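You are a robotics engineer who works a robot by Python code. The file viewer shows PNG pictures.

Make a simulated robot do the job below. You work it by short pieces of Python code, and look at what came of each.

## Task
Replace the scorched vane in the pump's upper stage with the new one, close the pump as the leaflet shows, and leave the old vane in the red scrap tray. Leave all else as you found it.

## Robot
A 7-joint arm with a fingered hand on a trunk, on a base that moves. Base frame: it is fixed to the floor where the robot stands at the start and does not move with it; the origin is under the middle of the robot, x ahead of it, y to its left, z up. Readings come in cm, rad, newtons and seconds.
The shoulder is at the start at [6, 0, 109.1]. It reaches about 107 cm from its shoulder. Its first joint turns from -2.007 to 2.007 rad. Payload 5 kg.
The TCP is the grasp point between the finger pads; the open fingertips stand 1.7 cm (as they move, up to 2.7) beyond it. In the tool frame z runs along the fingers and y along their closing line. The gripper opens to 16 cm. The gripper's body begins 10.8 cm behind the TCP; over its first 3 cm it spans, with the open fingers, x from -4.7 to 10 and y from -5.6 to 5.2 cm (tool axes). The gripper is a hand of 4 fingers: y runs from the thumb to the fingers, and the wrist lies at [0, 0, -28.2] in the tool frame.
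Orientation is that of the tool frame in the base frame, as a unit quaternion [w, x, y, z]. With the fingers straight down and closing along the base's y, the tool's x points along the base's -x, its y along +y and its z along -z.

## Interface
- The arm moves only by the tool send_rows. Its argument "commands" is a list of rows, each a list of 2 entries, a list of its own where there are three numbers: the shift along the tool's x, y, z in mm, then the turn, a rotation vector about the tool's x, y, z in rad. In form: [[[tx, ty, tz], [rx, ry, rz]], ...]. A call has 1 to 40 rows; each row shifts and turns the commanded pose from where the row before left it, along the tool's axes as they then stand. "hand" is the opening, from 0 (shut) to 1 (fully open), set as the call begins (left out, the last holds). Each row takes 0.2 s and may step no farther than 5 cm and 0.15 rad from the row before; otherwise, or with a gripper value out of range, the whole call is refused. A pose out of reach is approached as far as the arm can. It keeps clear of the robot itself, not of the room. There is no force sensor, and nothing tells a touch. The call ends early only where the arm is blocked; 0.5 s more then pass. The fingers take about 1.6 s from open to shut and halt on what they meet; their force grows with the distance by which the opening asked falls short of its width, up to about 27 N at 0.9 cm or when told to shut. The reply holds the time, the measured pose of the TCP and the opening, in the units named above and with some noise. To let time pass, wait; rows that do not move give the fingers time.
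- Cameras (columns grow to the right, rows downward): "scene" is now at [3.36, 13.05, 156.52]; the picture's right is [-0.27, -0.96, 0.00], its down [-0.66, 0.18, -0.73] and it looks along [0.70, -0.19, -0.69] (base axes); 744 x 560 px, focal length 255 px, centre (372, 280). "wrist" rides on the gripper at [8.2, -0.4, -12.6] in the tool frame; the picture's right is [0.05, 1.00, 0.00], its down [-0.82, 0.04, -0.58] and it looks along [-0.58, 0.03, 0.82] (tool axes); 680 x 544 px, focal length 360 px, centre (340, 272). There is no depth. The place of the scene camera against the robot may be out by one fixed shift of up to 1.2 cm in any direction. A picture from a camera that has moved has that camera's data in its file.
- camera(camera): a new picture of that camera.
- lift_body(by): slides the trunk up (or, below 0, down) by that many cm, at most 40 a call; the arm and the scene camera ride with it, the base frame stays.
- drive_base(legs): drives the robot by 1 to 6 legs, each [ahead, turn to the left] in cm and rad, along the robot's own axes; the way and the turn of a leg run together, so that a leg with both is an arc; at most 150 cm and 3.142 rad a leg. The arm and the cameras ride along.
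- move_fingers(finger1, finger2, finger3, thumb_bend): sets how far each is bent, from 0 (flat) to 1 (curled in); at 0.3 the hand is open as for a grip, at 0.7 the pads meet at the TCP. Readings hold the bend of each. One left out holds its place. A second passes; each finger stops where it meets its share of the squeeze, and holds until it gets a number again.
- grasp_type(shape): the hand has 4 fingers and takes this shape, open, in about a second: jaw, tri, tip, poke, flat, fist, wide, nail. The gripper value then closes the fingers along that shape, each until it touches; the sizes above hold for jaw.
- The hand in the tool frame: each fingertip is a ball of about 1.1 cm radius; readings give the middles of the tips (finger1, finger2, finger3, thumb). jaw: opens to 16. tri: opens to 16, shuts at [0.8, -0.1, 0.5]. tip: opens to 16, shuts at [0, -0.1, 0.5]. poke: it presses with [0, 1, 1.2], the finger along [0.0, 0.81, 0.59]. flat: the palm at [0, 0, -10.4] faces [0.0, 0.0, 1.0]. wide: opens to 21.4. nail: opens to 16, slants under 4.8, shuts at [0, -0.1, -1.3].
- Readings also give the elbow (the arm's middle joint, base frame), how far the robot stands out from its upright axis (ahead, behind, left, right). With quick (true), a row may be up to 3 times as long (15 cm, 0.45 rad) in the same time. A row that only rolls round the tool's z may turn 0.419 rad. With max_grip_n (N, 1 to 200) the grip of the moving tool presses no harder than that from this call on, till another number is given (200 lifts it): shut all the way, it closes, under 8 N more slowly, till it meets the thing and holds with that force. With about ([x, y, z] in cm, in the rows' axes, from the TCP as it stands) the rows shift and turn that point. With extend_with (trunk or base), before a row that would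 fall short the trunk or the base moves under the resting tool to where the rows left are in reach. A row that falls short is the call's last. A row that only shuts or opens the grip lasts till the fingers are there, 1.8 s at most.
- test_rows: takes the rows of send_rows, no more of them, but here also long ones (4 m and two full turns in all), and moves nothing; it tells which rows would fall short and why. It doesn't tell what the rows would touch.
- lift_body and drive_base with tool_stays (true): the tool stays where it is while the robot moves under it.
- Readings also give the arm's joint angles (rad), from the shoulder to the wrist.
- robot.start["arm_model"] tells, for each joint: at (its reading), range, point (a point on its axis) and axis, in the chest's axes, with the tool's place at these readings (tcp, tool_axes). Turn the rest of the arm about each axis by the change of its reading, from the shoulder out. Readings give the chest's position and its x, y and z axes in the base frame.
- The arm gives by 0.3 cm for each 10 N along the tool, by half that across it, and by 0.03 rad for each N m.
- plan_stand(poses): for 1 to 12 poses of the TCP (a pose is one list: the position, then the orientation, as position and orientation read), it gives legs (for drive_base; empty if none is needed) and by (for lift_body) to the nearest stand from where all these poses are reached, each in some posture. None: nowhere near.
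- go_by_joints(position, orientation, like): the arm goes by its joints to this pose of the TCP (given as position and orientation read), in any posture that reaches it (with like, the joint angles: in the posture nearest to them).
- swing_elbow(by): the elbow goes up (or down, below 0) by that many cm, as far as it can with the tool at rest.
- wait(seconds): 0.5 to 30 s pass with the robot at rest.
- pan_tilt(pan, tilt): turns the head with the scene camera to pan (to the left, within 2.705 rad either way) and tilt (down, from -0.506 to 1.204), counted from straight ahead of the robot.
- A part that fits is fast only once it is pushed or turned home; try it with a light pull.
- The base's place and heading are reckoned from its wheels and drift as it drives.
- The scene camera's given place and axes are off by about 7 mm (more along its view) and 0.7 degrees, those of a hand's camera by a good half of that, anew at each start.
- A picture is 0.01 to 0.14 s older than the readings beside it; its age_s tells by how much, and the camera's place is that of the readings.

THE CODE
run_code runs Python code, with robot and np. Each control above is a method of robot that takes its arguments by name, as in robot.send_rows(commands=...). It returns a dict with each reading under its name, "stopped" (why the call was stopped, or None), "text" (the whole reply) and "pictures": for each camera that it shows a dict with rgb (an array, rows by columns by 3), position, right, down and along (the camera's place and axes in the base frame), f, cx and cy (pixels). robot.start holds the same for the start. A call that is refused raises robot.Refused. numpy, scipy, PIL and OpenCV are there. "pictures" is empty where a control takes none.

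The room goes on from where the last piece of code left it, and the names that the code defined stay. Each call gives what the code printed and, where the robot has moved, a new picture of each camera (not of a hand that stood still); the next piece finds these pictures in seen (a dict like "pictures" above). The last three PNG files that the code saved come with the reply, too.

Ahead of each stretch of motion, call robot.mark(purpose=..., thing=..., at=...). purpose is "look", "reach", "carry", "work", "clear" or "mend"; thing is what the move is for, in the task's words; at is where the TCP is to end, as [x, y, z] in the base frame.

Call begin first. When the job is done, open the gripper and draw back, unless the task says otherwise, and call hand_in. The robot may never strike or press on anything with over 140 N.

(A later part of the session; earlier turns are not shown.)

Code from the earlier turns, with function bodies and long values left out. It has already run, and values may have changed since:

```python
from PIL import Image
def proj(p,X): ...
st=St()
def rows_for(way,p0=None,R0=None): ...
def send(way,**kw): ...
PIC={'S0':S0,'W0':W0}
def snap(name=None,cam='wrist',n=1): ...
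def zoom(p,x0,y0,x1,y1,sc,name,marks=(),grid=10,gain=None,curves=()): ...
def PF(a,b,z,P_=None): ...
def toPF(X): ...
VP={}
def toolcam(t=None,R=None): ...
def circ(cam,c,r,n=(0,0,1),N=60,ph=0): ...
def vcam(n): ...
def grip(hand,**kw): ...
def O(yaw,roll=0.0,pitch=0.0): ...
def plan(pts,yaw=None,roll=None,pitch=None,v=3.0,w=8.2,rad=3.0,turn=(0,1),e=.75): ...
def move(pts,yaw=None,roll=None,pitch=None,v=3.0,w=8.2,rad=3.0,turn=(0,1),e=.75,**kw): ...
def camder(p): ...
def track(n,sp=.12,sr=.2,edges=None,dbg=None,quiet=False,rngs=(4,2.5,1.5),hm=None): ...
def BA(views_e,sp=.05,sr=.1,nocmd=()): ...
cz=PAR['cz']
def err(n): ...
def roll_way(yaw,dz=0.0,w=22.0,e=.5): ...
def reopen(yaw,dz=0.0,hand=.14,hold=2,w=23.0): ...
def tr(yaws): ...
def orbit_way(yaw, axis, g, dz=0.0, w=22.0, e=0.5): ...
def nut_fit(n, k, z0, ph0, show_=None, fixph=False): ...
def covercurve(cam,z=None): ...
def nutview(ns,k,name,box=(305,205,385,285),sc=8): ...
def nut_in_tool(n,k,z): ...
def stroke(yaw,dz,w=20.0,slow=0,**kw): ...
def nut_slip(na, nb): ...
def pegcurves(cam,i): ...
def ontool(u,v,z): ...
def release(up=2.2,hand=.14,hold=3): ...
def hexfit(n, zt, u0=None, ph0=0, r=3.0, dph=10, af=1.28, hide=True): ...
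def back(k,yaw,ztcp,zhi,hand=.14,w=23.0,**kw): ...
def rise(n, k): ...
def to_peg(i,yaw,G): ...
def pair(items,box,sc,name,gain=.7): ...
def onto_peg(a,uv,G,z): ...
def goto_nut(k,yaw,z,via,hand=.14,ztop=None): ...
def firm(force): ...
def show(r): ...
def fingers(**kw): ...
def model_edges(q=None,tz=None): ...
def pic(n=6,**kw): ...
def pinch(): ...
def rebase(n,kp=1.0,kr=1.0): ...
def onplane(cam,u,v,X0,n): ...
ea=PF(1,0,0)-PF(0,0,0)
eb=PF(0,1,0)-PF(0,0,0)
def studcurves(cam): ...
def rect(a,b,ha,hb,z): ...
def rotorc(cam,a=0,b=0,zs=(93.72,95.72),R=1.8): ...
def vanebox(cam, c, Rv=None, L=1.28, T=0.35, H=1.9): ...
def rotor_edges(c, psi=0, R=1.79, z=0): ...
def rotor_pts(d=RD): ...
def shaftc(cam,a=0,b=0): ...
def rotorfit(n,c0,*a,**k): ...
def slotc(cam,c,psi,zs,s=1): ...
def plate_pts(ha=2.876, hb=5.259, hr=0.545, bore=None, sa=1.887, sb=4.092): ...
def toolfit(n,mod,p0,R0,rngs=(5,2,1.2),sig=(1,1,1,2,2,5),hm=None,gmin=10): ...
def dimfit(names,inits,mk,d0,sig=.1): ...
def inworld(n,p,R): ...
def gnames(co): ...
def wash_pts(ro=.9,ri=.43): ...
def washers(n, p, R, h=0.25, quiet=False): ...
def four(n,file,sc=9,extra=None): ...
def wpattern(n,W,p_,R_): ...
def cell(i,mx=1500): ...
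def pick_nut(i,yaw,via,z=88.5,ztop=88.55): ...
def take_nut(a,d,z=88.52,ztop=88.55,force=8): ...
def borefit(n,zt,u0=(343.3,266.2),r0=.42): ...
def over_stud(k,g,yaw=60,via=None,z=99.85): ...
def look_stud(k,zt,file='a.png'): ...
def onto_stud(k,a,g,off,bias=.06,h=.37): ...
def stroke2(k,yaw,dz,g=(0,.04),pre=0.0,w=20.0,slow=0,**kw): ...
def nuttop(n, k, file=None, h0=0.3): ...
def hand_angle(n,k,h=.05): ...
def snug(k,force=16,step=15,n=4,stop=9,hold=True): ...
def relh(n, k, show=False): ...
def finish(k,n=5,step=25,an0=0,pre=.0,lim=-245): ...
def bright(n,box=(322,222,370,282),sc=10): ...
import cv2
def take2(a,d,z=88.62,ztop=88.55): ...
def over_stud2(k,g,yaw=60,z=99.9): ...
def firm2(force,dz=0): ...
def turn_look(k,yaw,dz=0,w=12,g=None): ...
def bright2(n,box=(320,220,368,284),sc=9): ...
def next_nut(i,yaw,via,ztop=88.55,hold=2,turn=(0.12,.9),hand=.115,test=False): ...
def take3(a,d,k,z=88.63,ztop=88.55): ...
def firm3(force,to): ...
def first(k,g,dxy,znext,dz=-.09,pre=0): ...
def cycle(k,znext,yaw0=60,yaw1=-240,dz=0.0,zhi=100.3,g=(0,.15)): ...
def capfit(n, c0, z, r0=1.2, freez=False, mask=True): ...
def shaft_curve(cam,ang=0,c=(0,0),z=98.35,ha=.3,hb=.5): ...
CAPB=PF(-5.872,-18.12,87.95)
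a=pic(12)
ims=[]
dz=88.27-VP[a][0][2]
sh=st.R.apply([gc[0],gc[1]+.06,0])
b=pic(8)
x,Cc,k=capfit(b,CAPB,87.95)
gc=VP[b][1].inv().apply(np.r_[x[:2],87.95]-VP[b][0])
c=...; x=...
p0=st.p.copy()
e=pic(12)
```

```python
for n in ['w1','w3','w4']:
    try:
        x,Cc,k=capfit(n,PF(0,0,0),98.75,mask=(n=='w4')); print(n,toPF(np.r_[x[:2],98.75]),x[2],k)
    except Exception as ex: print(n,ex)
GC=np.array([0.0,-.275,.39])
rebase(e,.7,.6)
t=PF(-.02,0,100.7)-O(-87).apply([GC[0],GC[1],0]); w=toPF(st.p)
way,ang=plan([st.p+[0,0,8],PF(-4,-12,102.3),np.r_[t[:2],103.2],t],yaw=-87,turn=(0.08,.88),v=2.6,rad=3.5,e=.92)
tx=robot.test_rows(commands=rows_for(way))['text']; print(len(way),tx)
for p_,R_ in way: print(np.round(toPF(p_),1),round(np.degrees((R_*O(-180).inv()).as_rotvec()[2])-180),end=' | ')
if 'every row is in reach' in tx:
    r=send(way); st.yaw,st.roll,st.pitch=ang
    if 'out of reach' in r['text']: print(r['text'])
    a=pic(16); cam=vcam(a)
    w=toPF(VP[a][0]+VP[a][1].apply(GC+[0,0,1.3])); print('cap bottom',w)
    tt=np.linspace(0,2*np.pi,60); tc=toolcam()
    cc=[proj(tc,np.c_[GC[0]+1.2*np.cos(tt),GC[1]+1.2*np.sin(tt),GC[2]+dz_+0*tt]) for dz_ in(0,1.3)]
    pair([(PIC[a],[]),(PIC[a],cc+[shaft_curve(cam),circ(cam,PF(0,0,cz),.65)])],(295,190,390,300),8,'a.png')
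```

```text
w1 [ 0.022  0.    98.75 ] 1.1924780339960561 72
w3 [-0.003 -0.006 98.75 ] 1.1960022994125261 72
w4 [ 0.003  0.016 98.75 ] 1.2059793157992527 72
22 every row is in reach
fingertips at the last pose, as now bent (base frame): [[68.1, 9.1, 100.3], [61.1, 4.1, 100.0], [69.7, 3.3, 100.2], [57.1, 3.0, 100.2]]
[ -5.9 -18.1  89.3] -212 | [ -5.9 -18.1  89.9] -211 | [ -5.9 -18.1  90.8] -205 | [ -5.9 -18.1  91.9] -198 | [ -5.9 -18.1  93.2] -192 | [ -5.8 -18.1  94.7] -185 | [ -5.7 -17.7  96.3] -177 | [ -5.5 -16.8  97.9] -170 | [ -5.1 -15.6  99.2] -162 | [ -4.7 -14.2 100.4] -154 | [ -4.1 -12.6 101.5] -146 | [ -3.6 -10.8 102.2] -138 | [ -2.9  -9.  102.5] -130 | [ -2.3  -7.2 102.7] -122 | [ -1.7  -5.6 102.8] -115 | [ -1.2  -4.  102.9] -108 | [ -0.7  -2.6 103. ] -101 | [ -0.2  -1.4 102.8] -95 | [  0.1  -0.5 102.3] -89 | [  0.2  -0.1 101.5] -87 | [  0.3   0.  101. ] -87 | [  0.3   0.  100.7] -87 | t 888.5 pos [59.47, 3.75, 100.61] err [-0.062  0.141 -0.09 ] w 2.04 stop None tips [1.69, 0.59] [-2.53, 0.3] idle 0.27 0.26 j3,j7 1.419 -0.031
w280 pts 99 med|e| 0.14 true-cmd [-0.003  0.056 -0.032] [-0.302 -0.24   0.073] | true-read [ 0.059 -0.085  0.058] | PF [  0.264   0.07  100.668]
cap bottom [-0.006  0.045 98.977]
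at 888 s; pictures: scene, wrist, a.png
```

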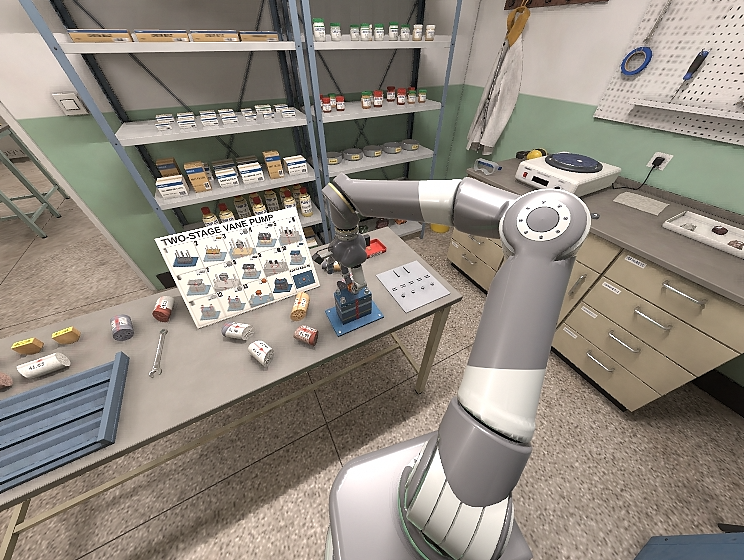

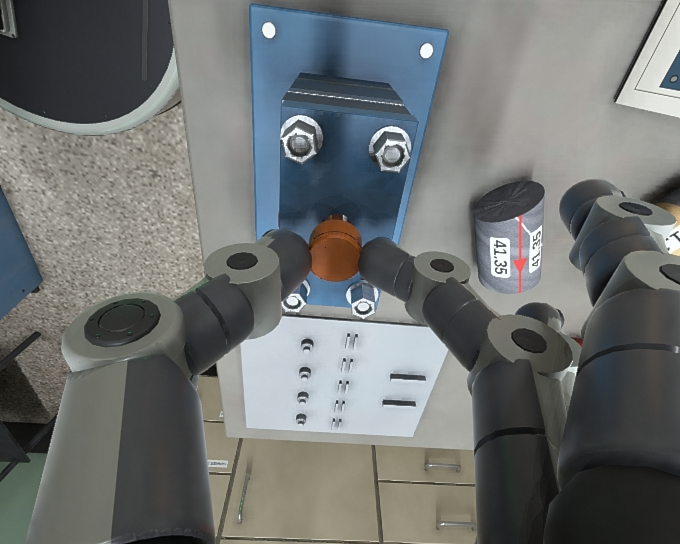

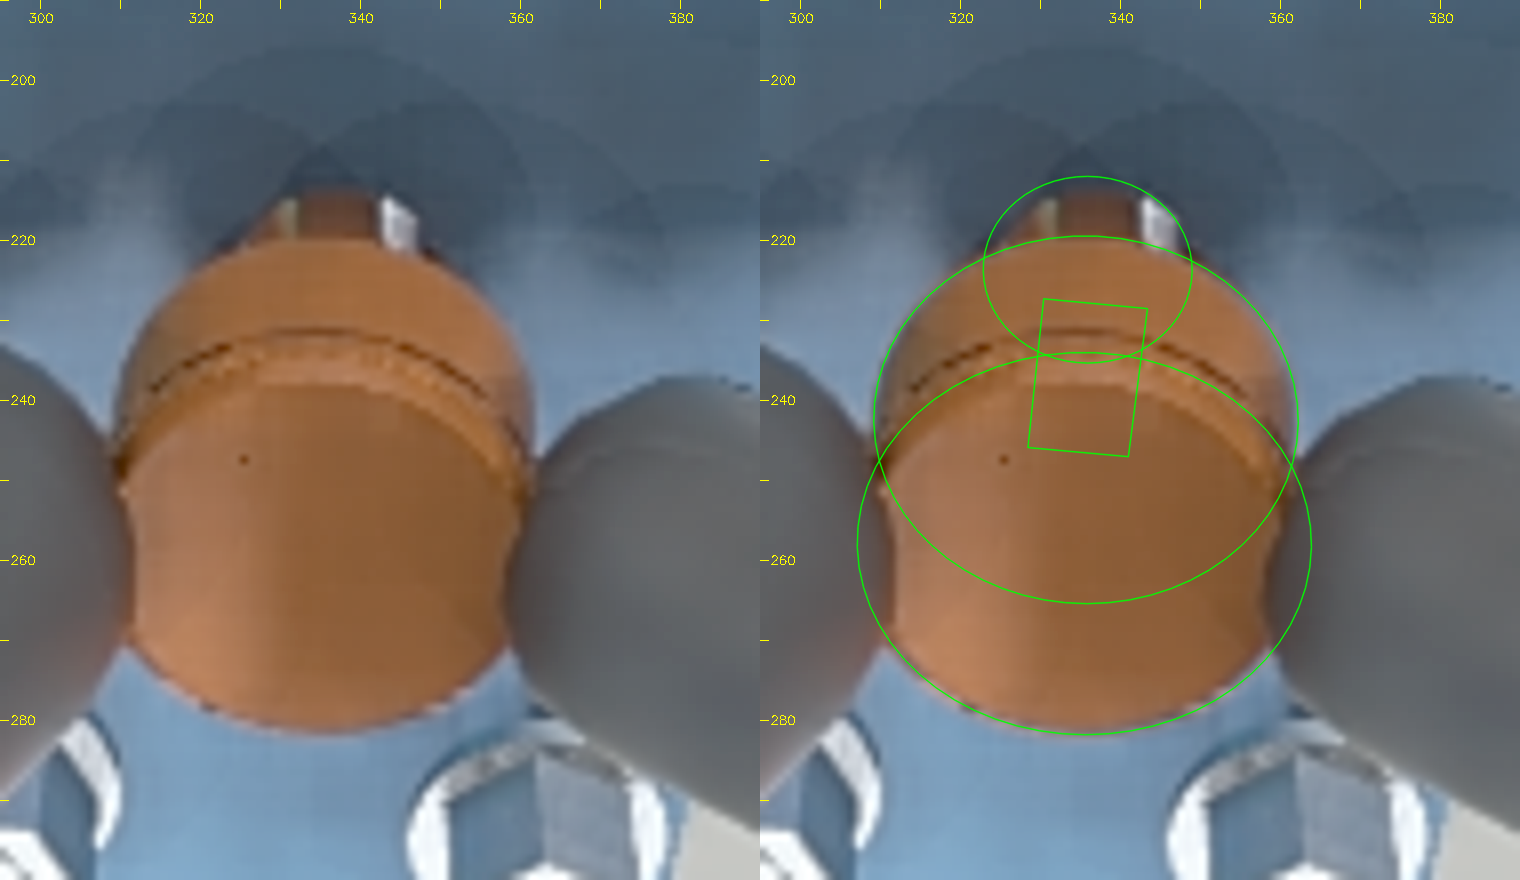

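```python
robot.mark(purpose='work',thing='orange cap',at=PF(.27,0,99.1).tolist())
p0=st.p-.035*eb+.005*ea; D=VP[a][0][2]-99.55
r=send([(p0-[0,0,f*D],st.R) for f in(.15,.35,.55,.72,.87,1)])
def cap_look():
    a=pic(16); cam=vcam(a)
    w=toPF(VP[a][0]+VP[a][1].apply(GC+[0,0,1.3])); print('cap bottom, if unslipped',w)
    cc=[proj(tc,np.c_[GC[0]+1.2*np.cos(tt),GC[1]+1.2*np.sin(tt),GC[2]+dz_+0*tt]) for dz_ in(0,1.3)]
    pair([(PIC[a],cc),(PIC[a],[circ(cam,PF(0.003,0.01,98.75),1.2),circ(cam,PF(0.003,0.01,97.45),1.2)])],(295,190,390,300),8,'a.png'); return a
a=cap_look()
```

```text
t 890.1 pos [59.52, 3.64, 99.59] err [-0.024  0.064  0.008] w 2.04 stop None tips [1.69, 0.59] [-2.53, 0.3] idle 0.27 0.26 j3,j7 1.419 -0.012
w281 pts 100 med|e| 0.14 true-cmd [-0.003  0.051  0.055] [-0.239 -0.041 -0.12 ] | true-read [ 0.022 -0.014  0.046] | PF [ 0.268  0.029 99.636]
cap bottom, if unslipped [-0.007  0.008 97.947]
at 890 s; pictures: scene, wrist, a.png
```

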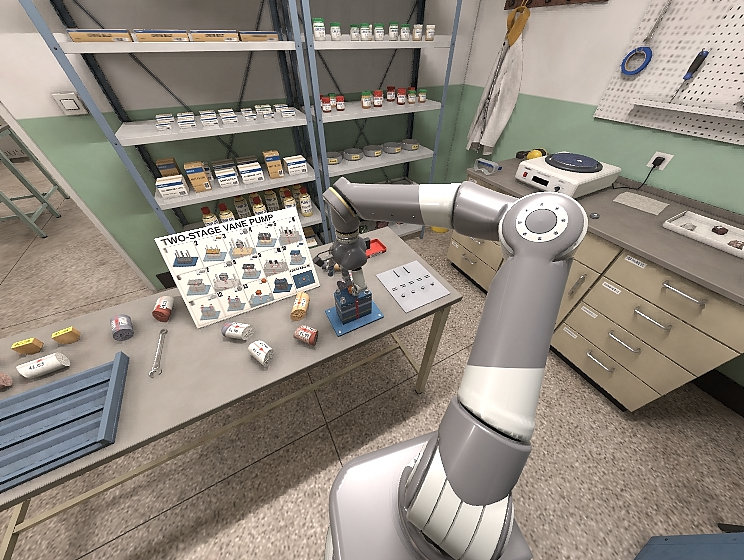

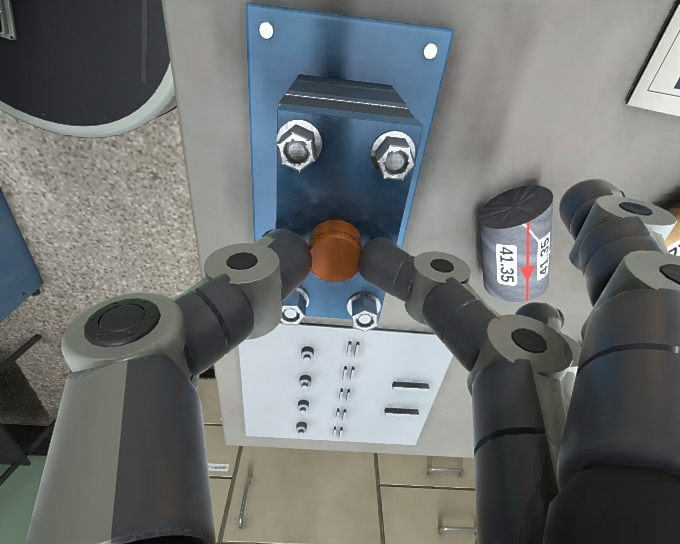

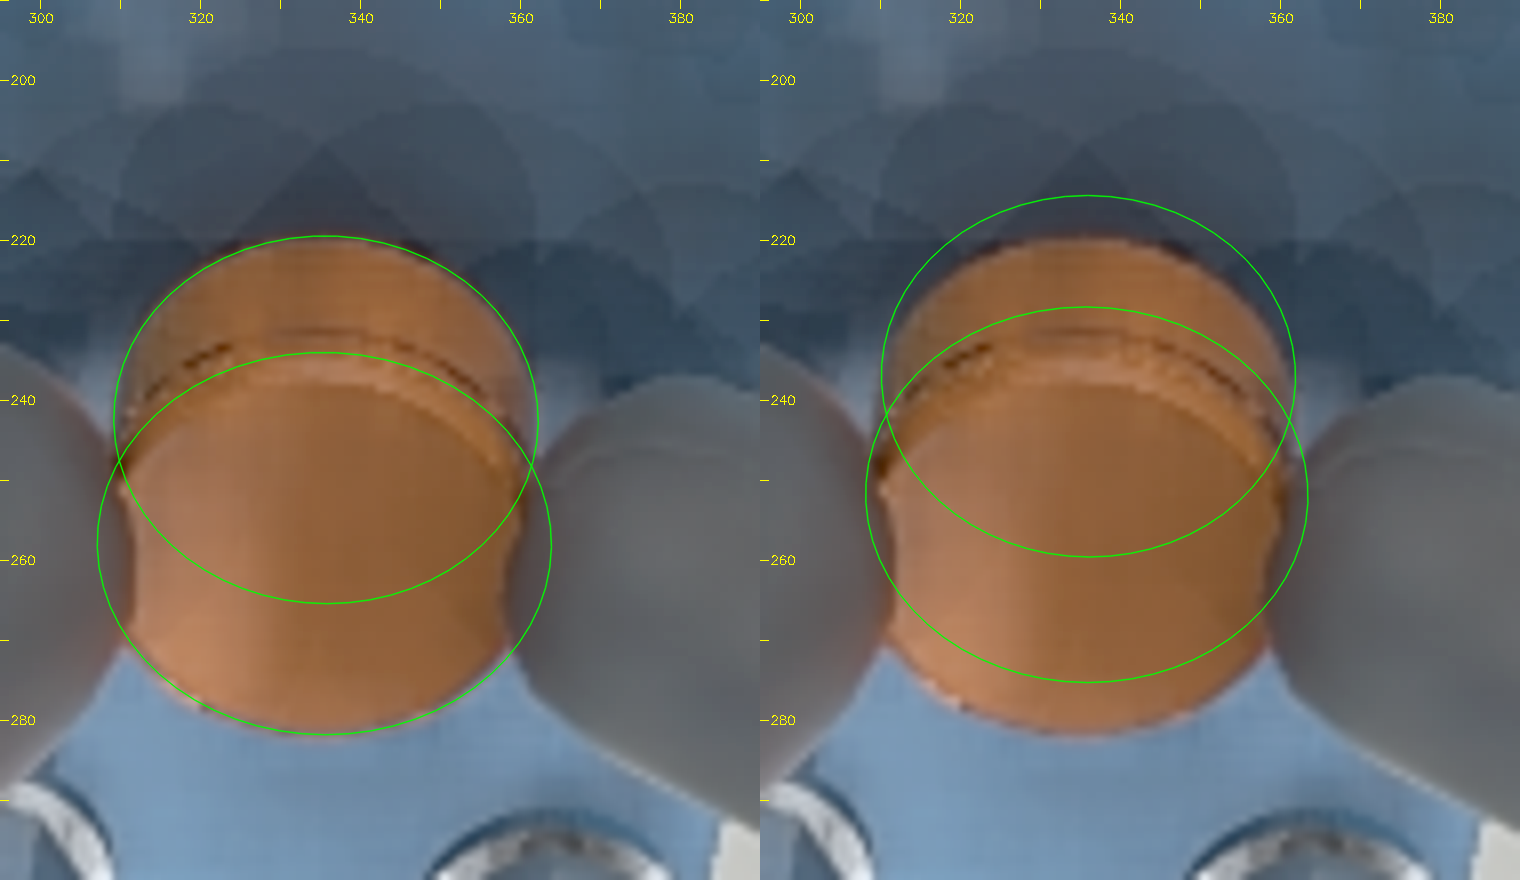

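```python
p0=st.p.copy(); D=p0[2]-98.84
r=send([(p0-[0,0,f*D],st.R) for f in(.2,.42,.62,.8,.93,1)])
a=cap_look()
```

```text
t 891.4 pos [59.57, 3.73, 98.99] err [0.026 0.154 0.15 ] w 2.06 stop None tips [1.69, 0.59] [-2.53, 0.3] idle 0.27 0.26 j3,j7 1.41 -0.002
w282 pts 100 med|e| 0.15 true-cmd [0.018 0.048 0.18 ] [-0.227 -0.11  -0.135] | true-read [-0.007 -0.107  0.03 ] | PF [ 0.288  0.022 99.02 ]
cap bottom, if unslipped [ 0.015  0.001 97.329]
at 891 s; pictures: scene, wrist, a.png
```

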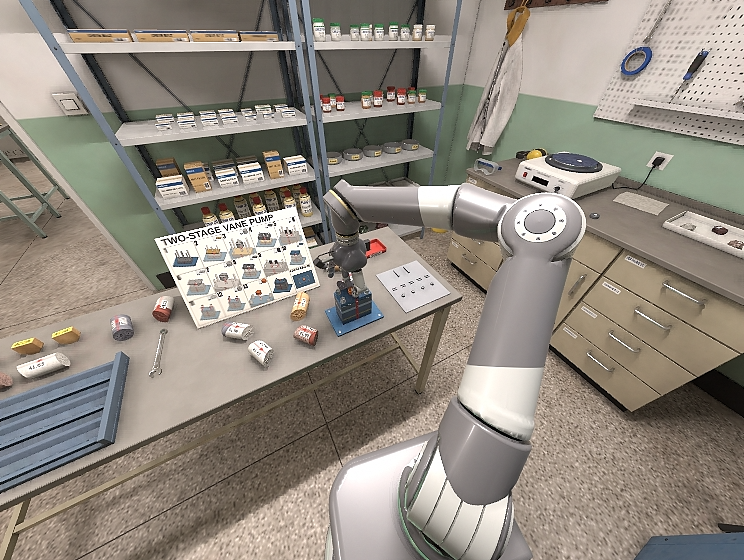

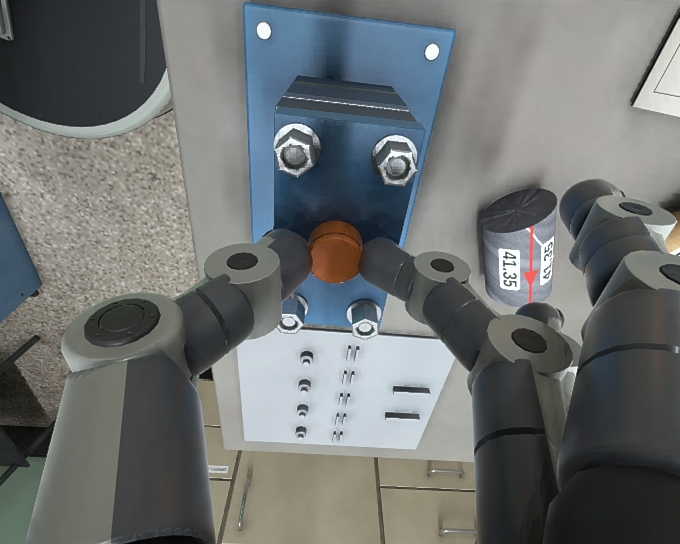

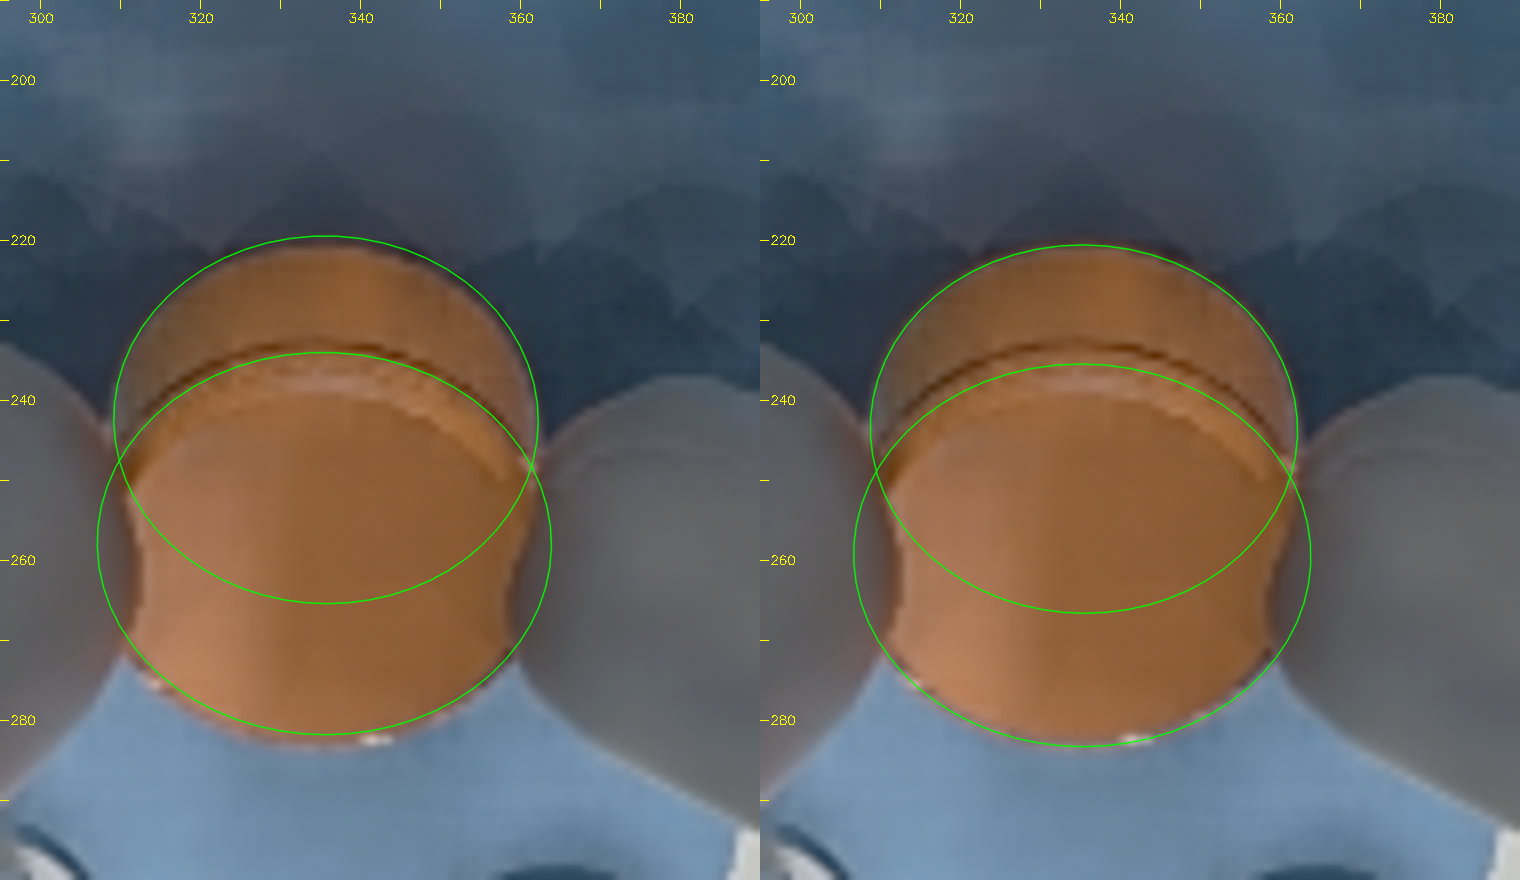

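```python
p0=st.p.copy()
r=send([(p0-[0,0,f*.27],st.R) for f in(.4,.8,1)],hand=0,max_grip_n=13)
a0=a; a=cap_look()
for n in ['w4',a0,a]:
    x,Cc,k=capfit(n,PF(0,0,0),98.75); print(n,toPF(np.r_[x[:2],98.75]),x[2],k)
```

```text
t 892.0 pos [59.45, 3.58, 98.91] err [-0.094  0.004  0.34 ] w 2.07 stop None tips [1.69, 0.59] [-2.42, 0.28] idle 0.27 0.26 j3,j7 1.41 0.0
w283 pts 99 med|e| 0.12 true-cmd [-0.011  0.066  0.394] [-0.206 -0.157 -0.131] | true-read [0.083 0.061 0.054] | PF [ 0.263  0.046 98.964]
cap bottom, if unslipped [-0.009  0.025 97.274]
w4 [ 0.003  0.016 98.75 ] 1.2059793157992527 72
w282 [-0.015  0.044 98.75 ] 1.224625771389139 34
w283 [ 0.003  0.05  98.75 ] 1.2288577182239944 32
at 892 s; pictures: scene, wrist, a.png
```

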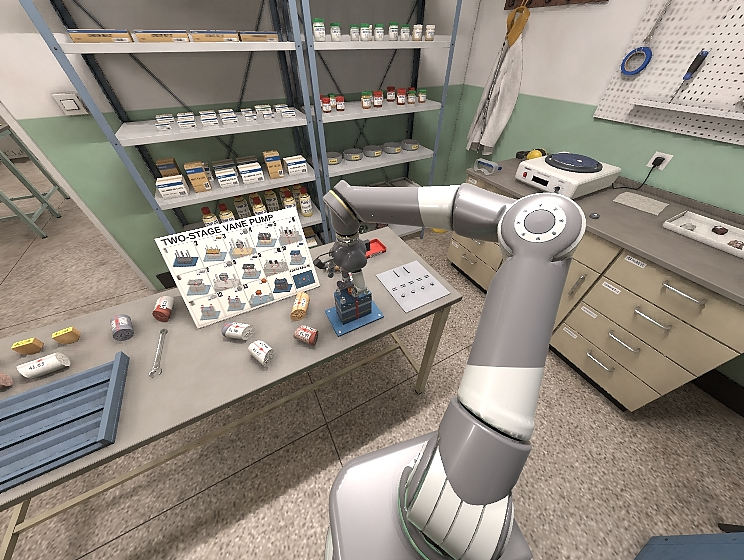

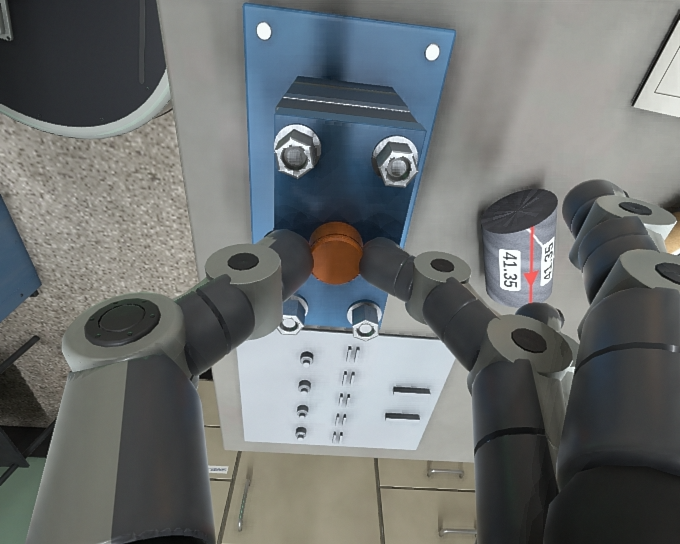

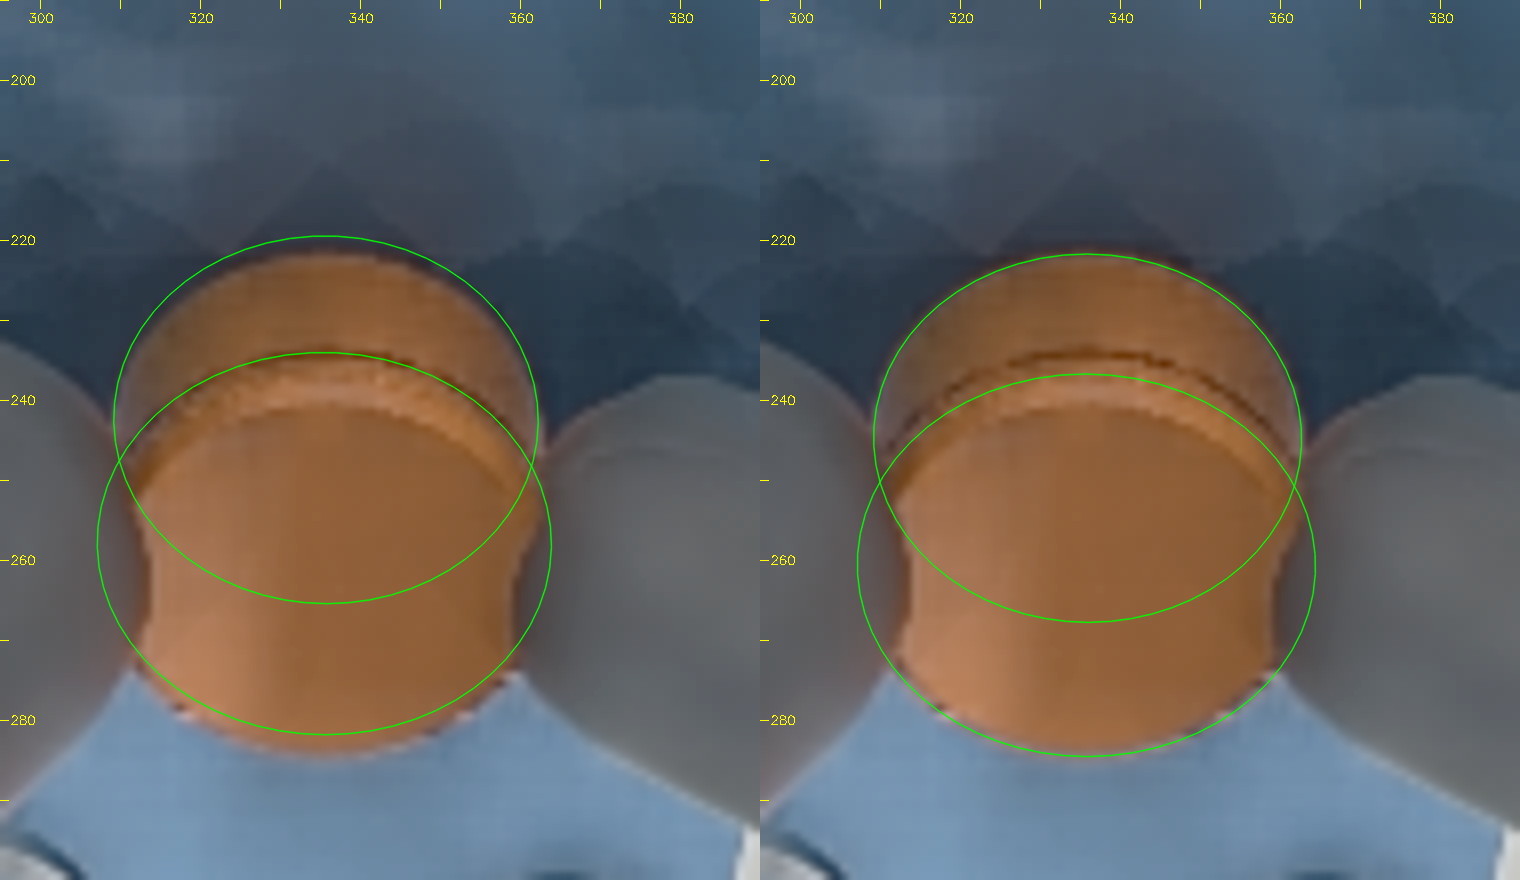

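```python
end=PF(-11,3,114)
robot.mark(purpose='clear',thing='orange cap',at=end.tolist())
p0=st.p.copy()
r=send([(p0+[0,0,.32],st.R)])
p0=st.p.copy()
r=send([(p0+[0,0,h],st.R) for h in(.02,.08,.3,1.0,2.1,3.2)],hand=.25,max_grip_n=200)
a=pic(16); x,Cc,k=capfit(a,PF(0,0,0),98.75); print('cap',toPF(np.r_[x[:2],98.75]),x[2],k)
if abs(toPF(np.r_[x[:2],0])[1])<.1:
    r=move([st.p+[0,0,5],end],v=3.0,rad=4,e=.9,hand=1.0)
    b=pic(24); x,Cc2,k=capfit(b,PF(0,0,0),98.75); print('cap',toPF(np.r_[x[:2],98.75]),x[2],k)
    u=Cc2.mean(0).astype(int); zoom(PIC[b],max(0,u[0]-130),max(0,u[1]-140),u[0]+130,u[1]+120,4,'b.png',grid=0)
pair([(PIC['w3'],[]),(PIC[a],[Cc])],(255,90,425,300),4,'a.png')
```

```text
t 892.5 pos [59.38, 3.59, 98.99] err [-0.164  0.014  0.1  ] w 2.07 stop None tips [1.69, 0.59] [-2.42, 0.28] idle 0.27 0.26 j3,j7 1.41 -0.002
t 895.0 pos [59.59, 3.64, 102.07] err [ 0.046  0.064 -0.02 ] w 4.12 stop None tips [3.12, 0.54] [-3.34, 0.44] idle 0.01 0.01 j3,j7 1.442 -0.052
w284 pts 110 med|e| 0.12 true-cmd [0.044 0.034 0.056] [-0.201 -0.122 -0.122] | true-read [-0.001 -0.031  0.076] | PF [  0.31    0.003 102.146]
cap [ 0.018  0.02  98.75 ] 1.202908968659925 72
t 897.2 pos [47.71, 4.24, 113.92] err [-0.191  0.081 -0.08 ] w 15.96 stop None tips [9.08, 0.6] [-9.33, 0.4] idle 0.01 0.01 j3,j7 1.866 -0.131
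w285 pts 130 med|e| 0.10 true-cmd [-0.042  0.117 -0.032] [-0.242 -0.171 -0.146] | true-read [0.15  0.036 0.048] | PF [-11.016   3.123 113.968]
cap [ 0.008  0.029 98.75 ] 1.1934572452500438 72
at 897 s; pictures: scene, wrist, b.png, a.png
```

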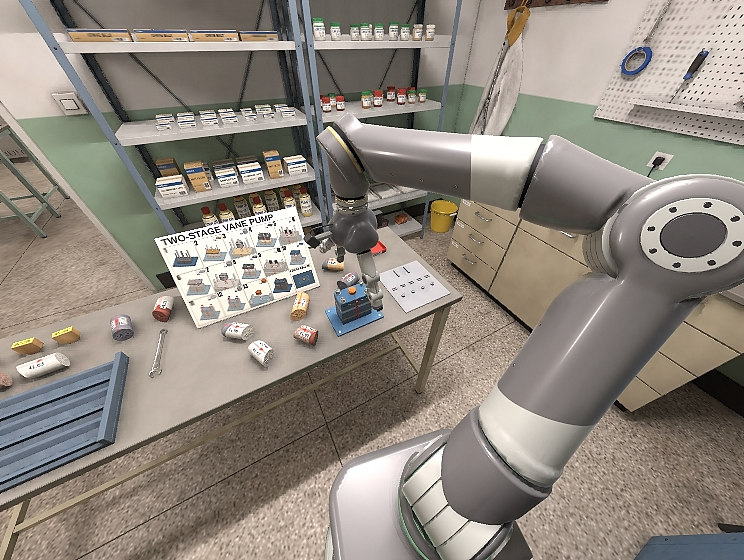

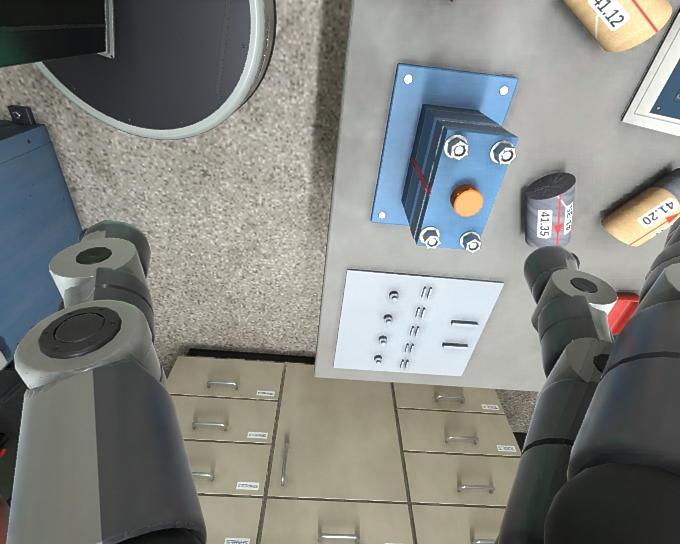

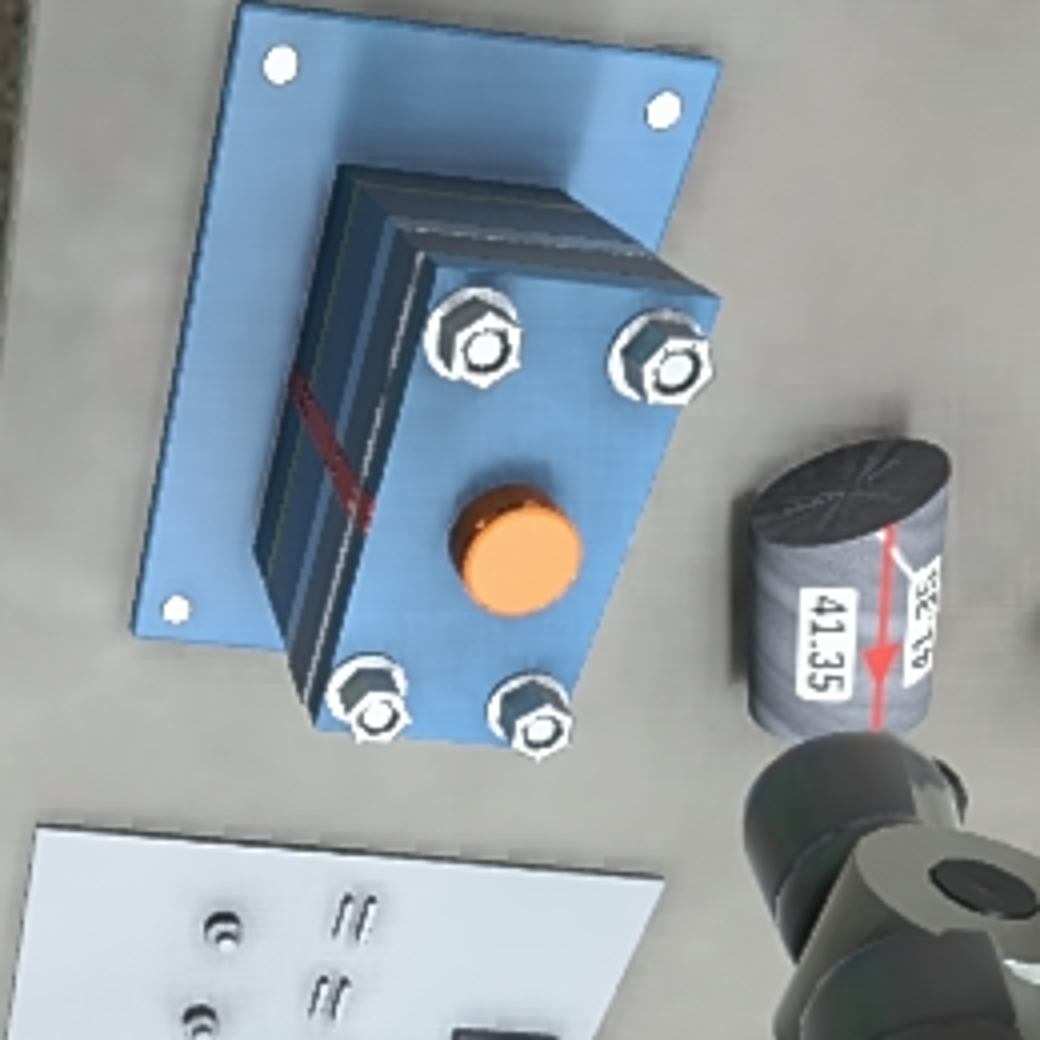

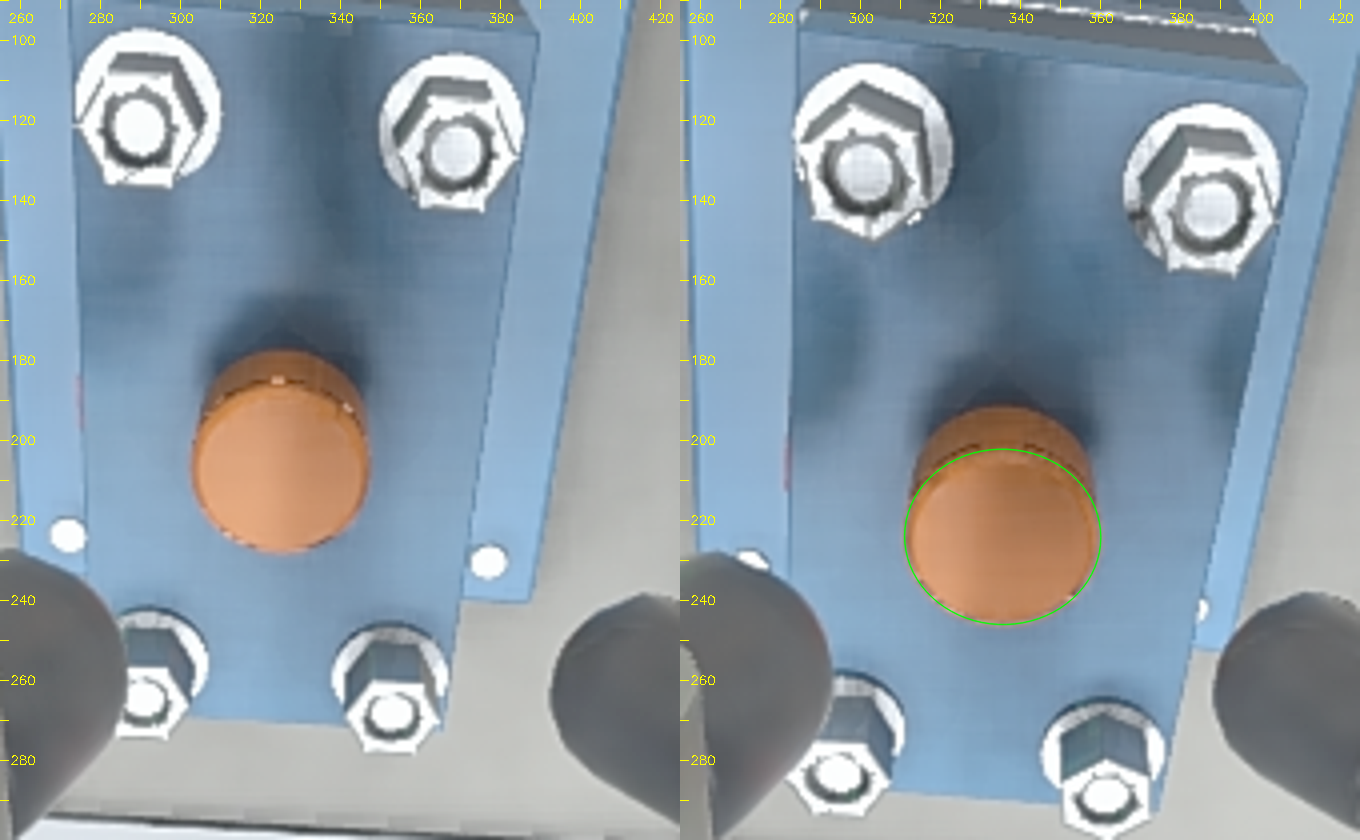

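```python
s1=snap(None,cam='scene',n=12); s0=robot.start['pictures']['scene']
crop=lambda im:cv2.resize(im[200:420,0:480],None,fx=3,fy=3,interpolation=cv2.INTER_CUBIC)
Image.fromarray(np.vstack([crop(s0['rgb']),crop(s1['rgb'])])).save('a.png')
zoom(PIC['w269'],200,410,345,510,7,'b.png',grid=0)
```

```text
at 897 s; pictures: a.png, b.png
```

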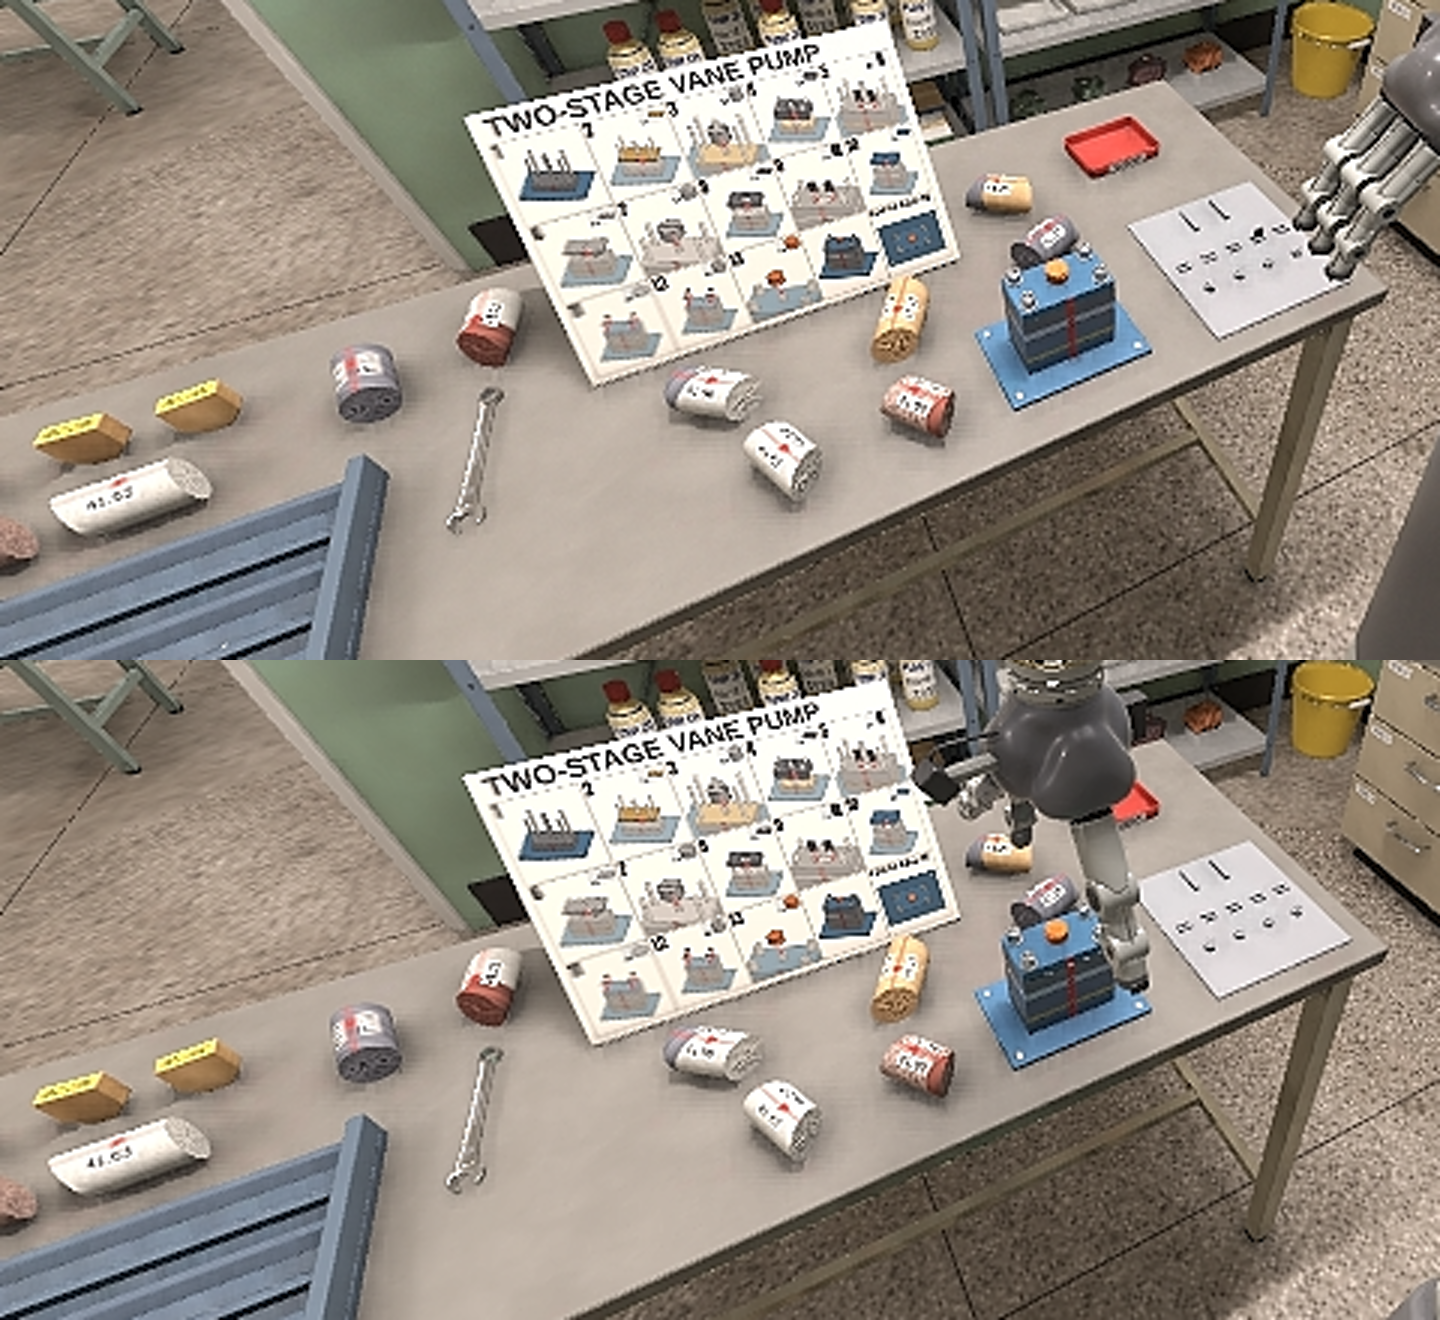

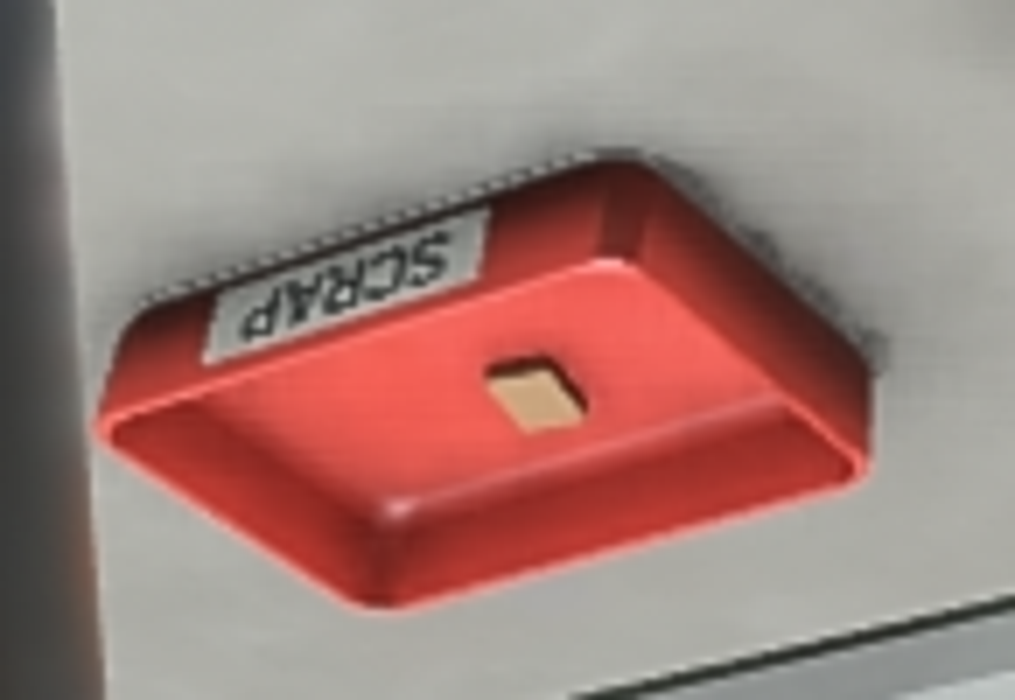

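Request:
hand_in()

```text
Handed in.
```

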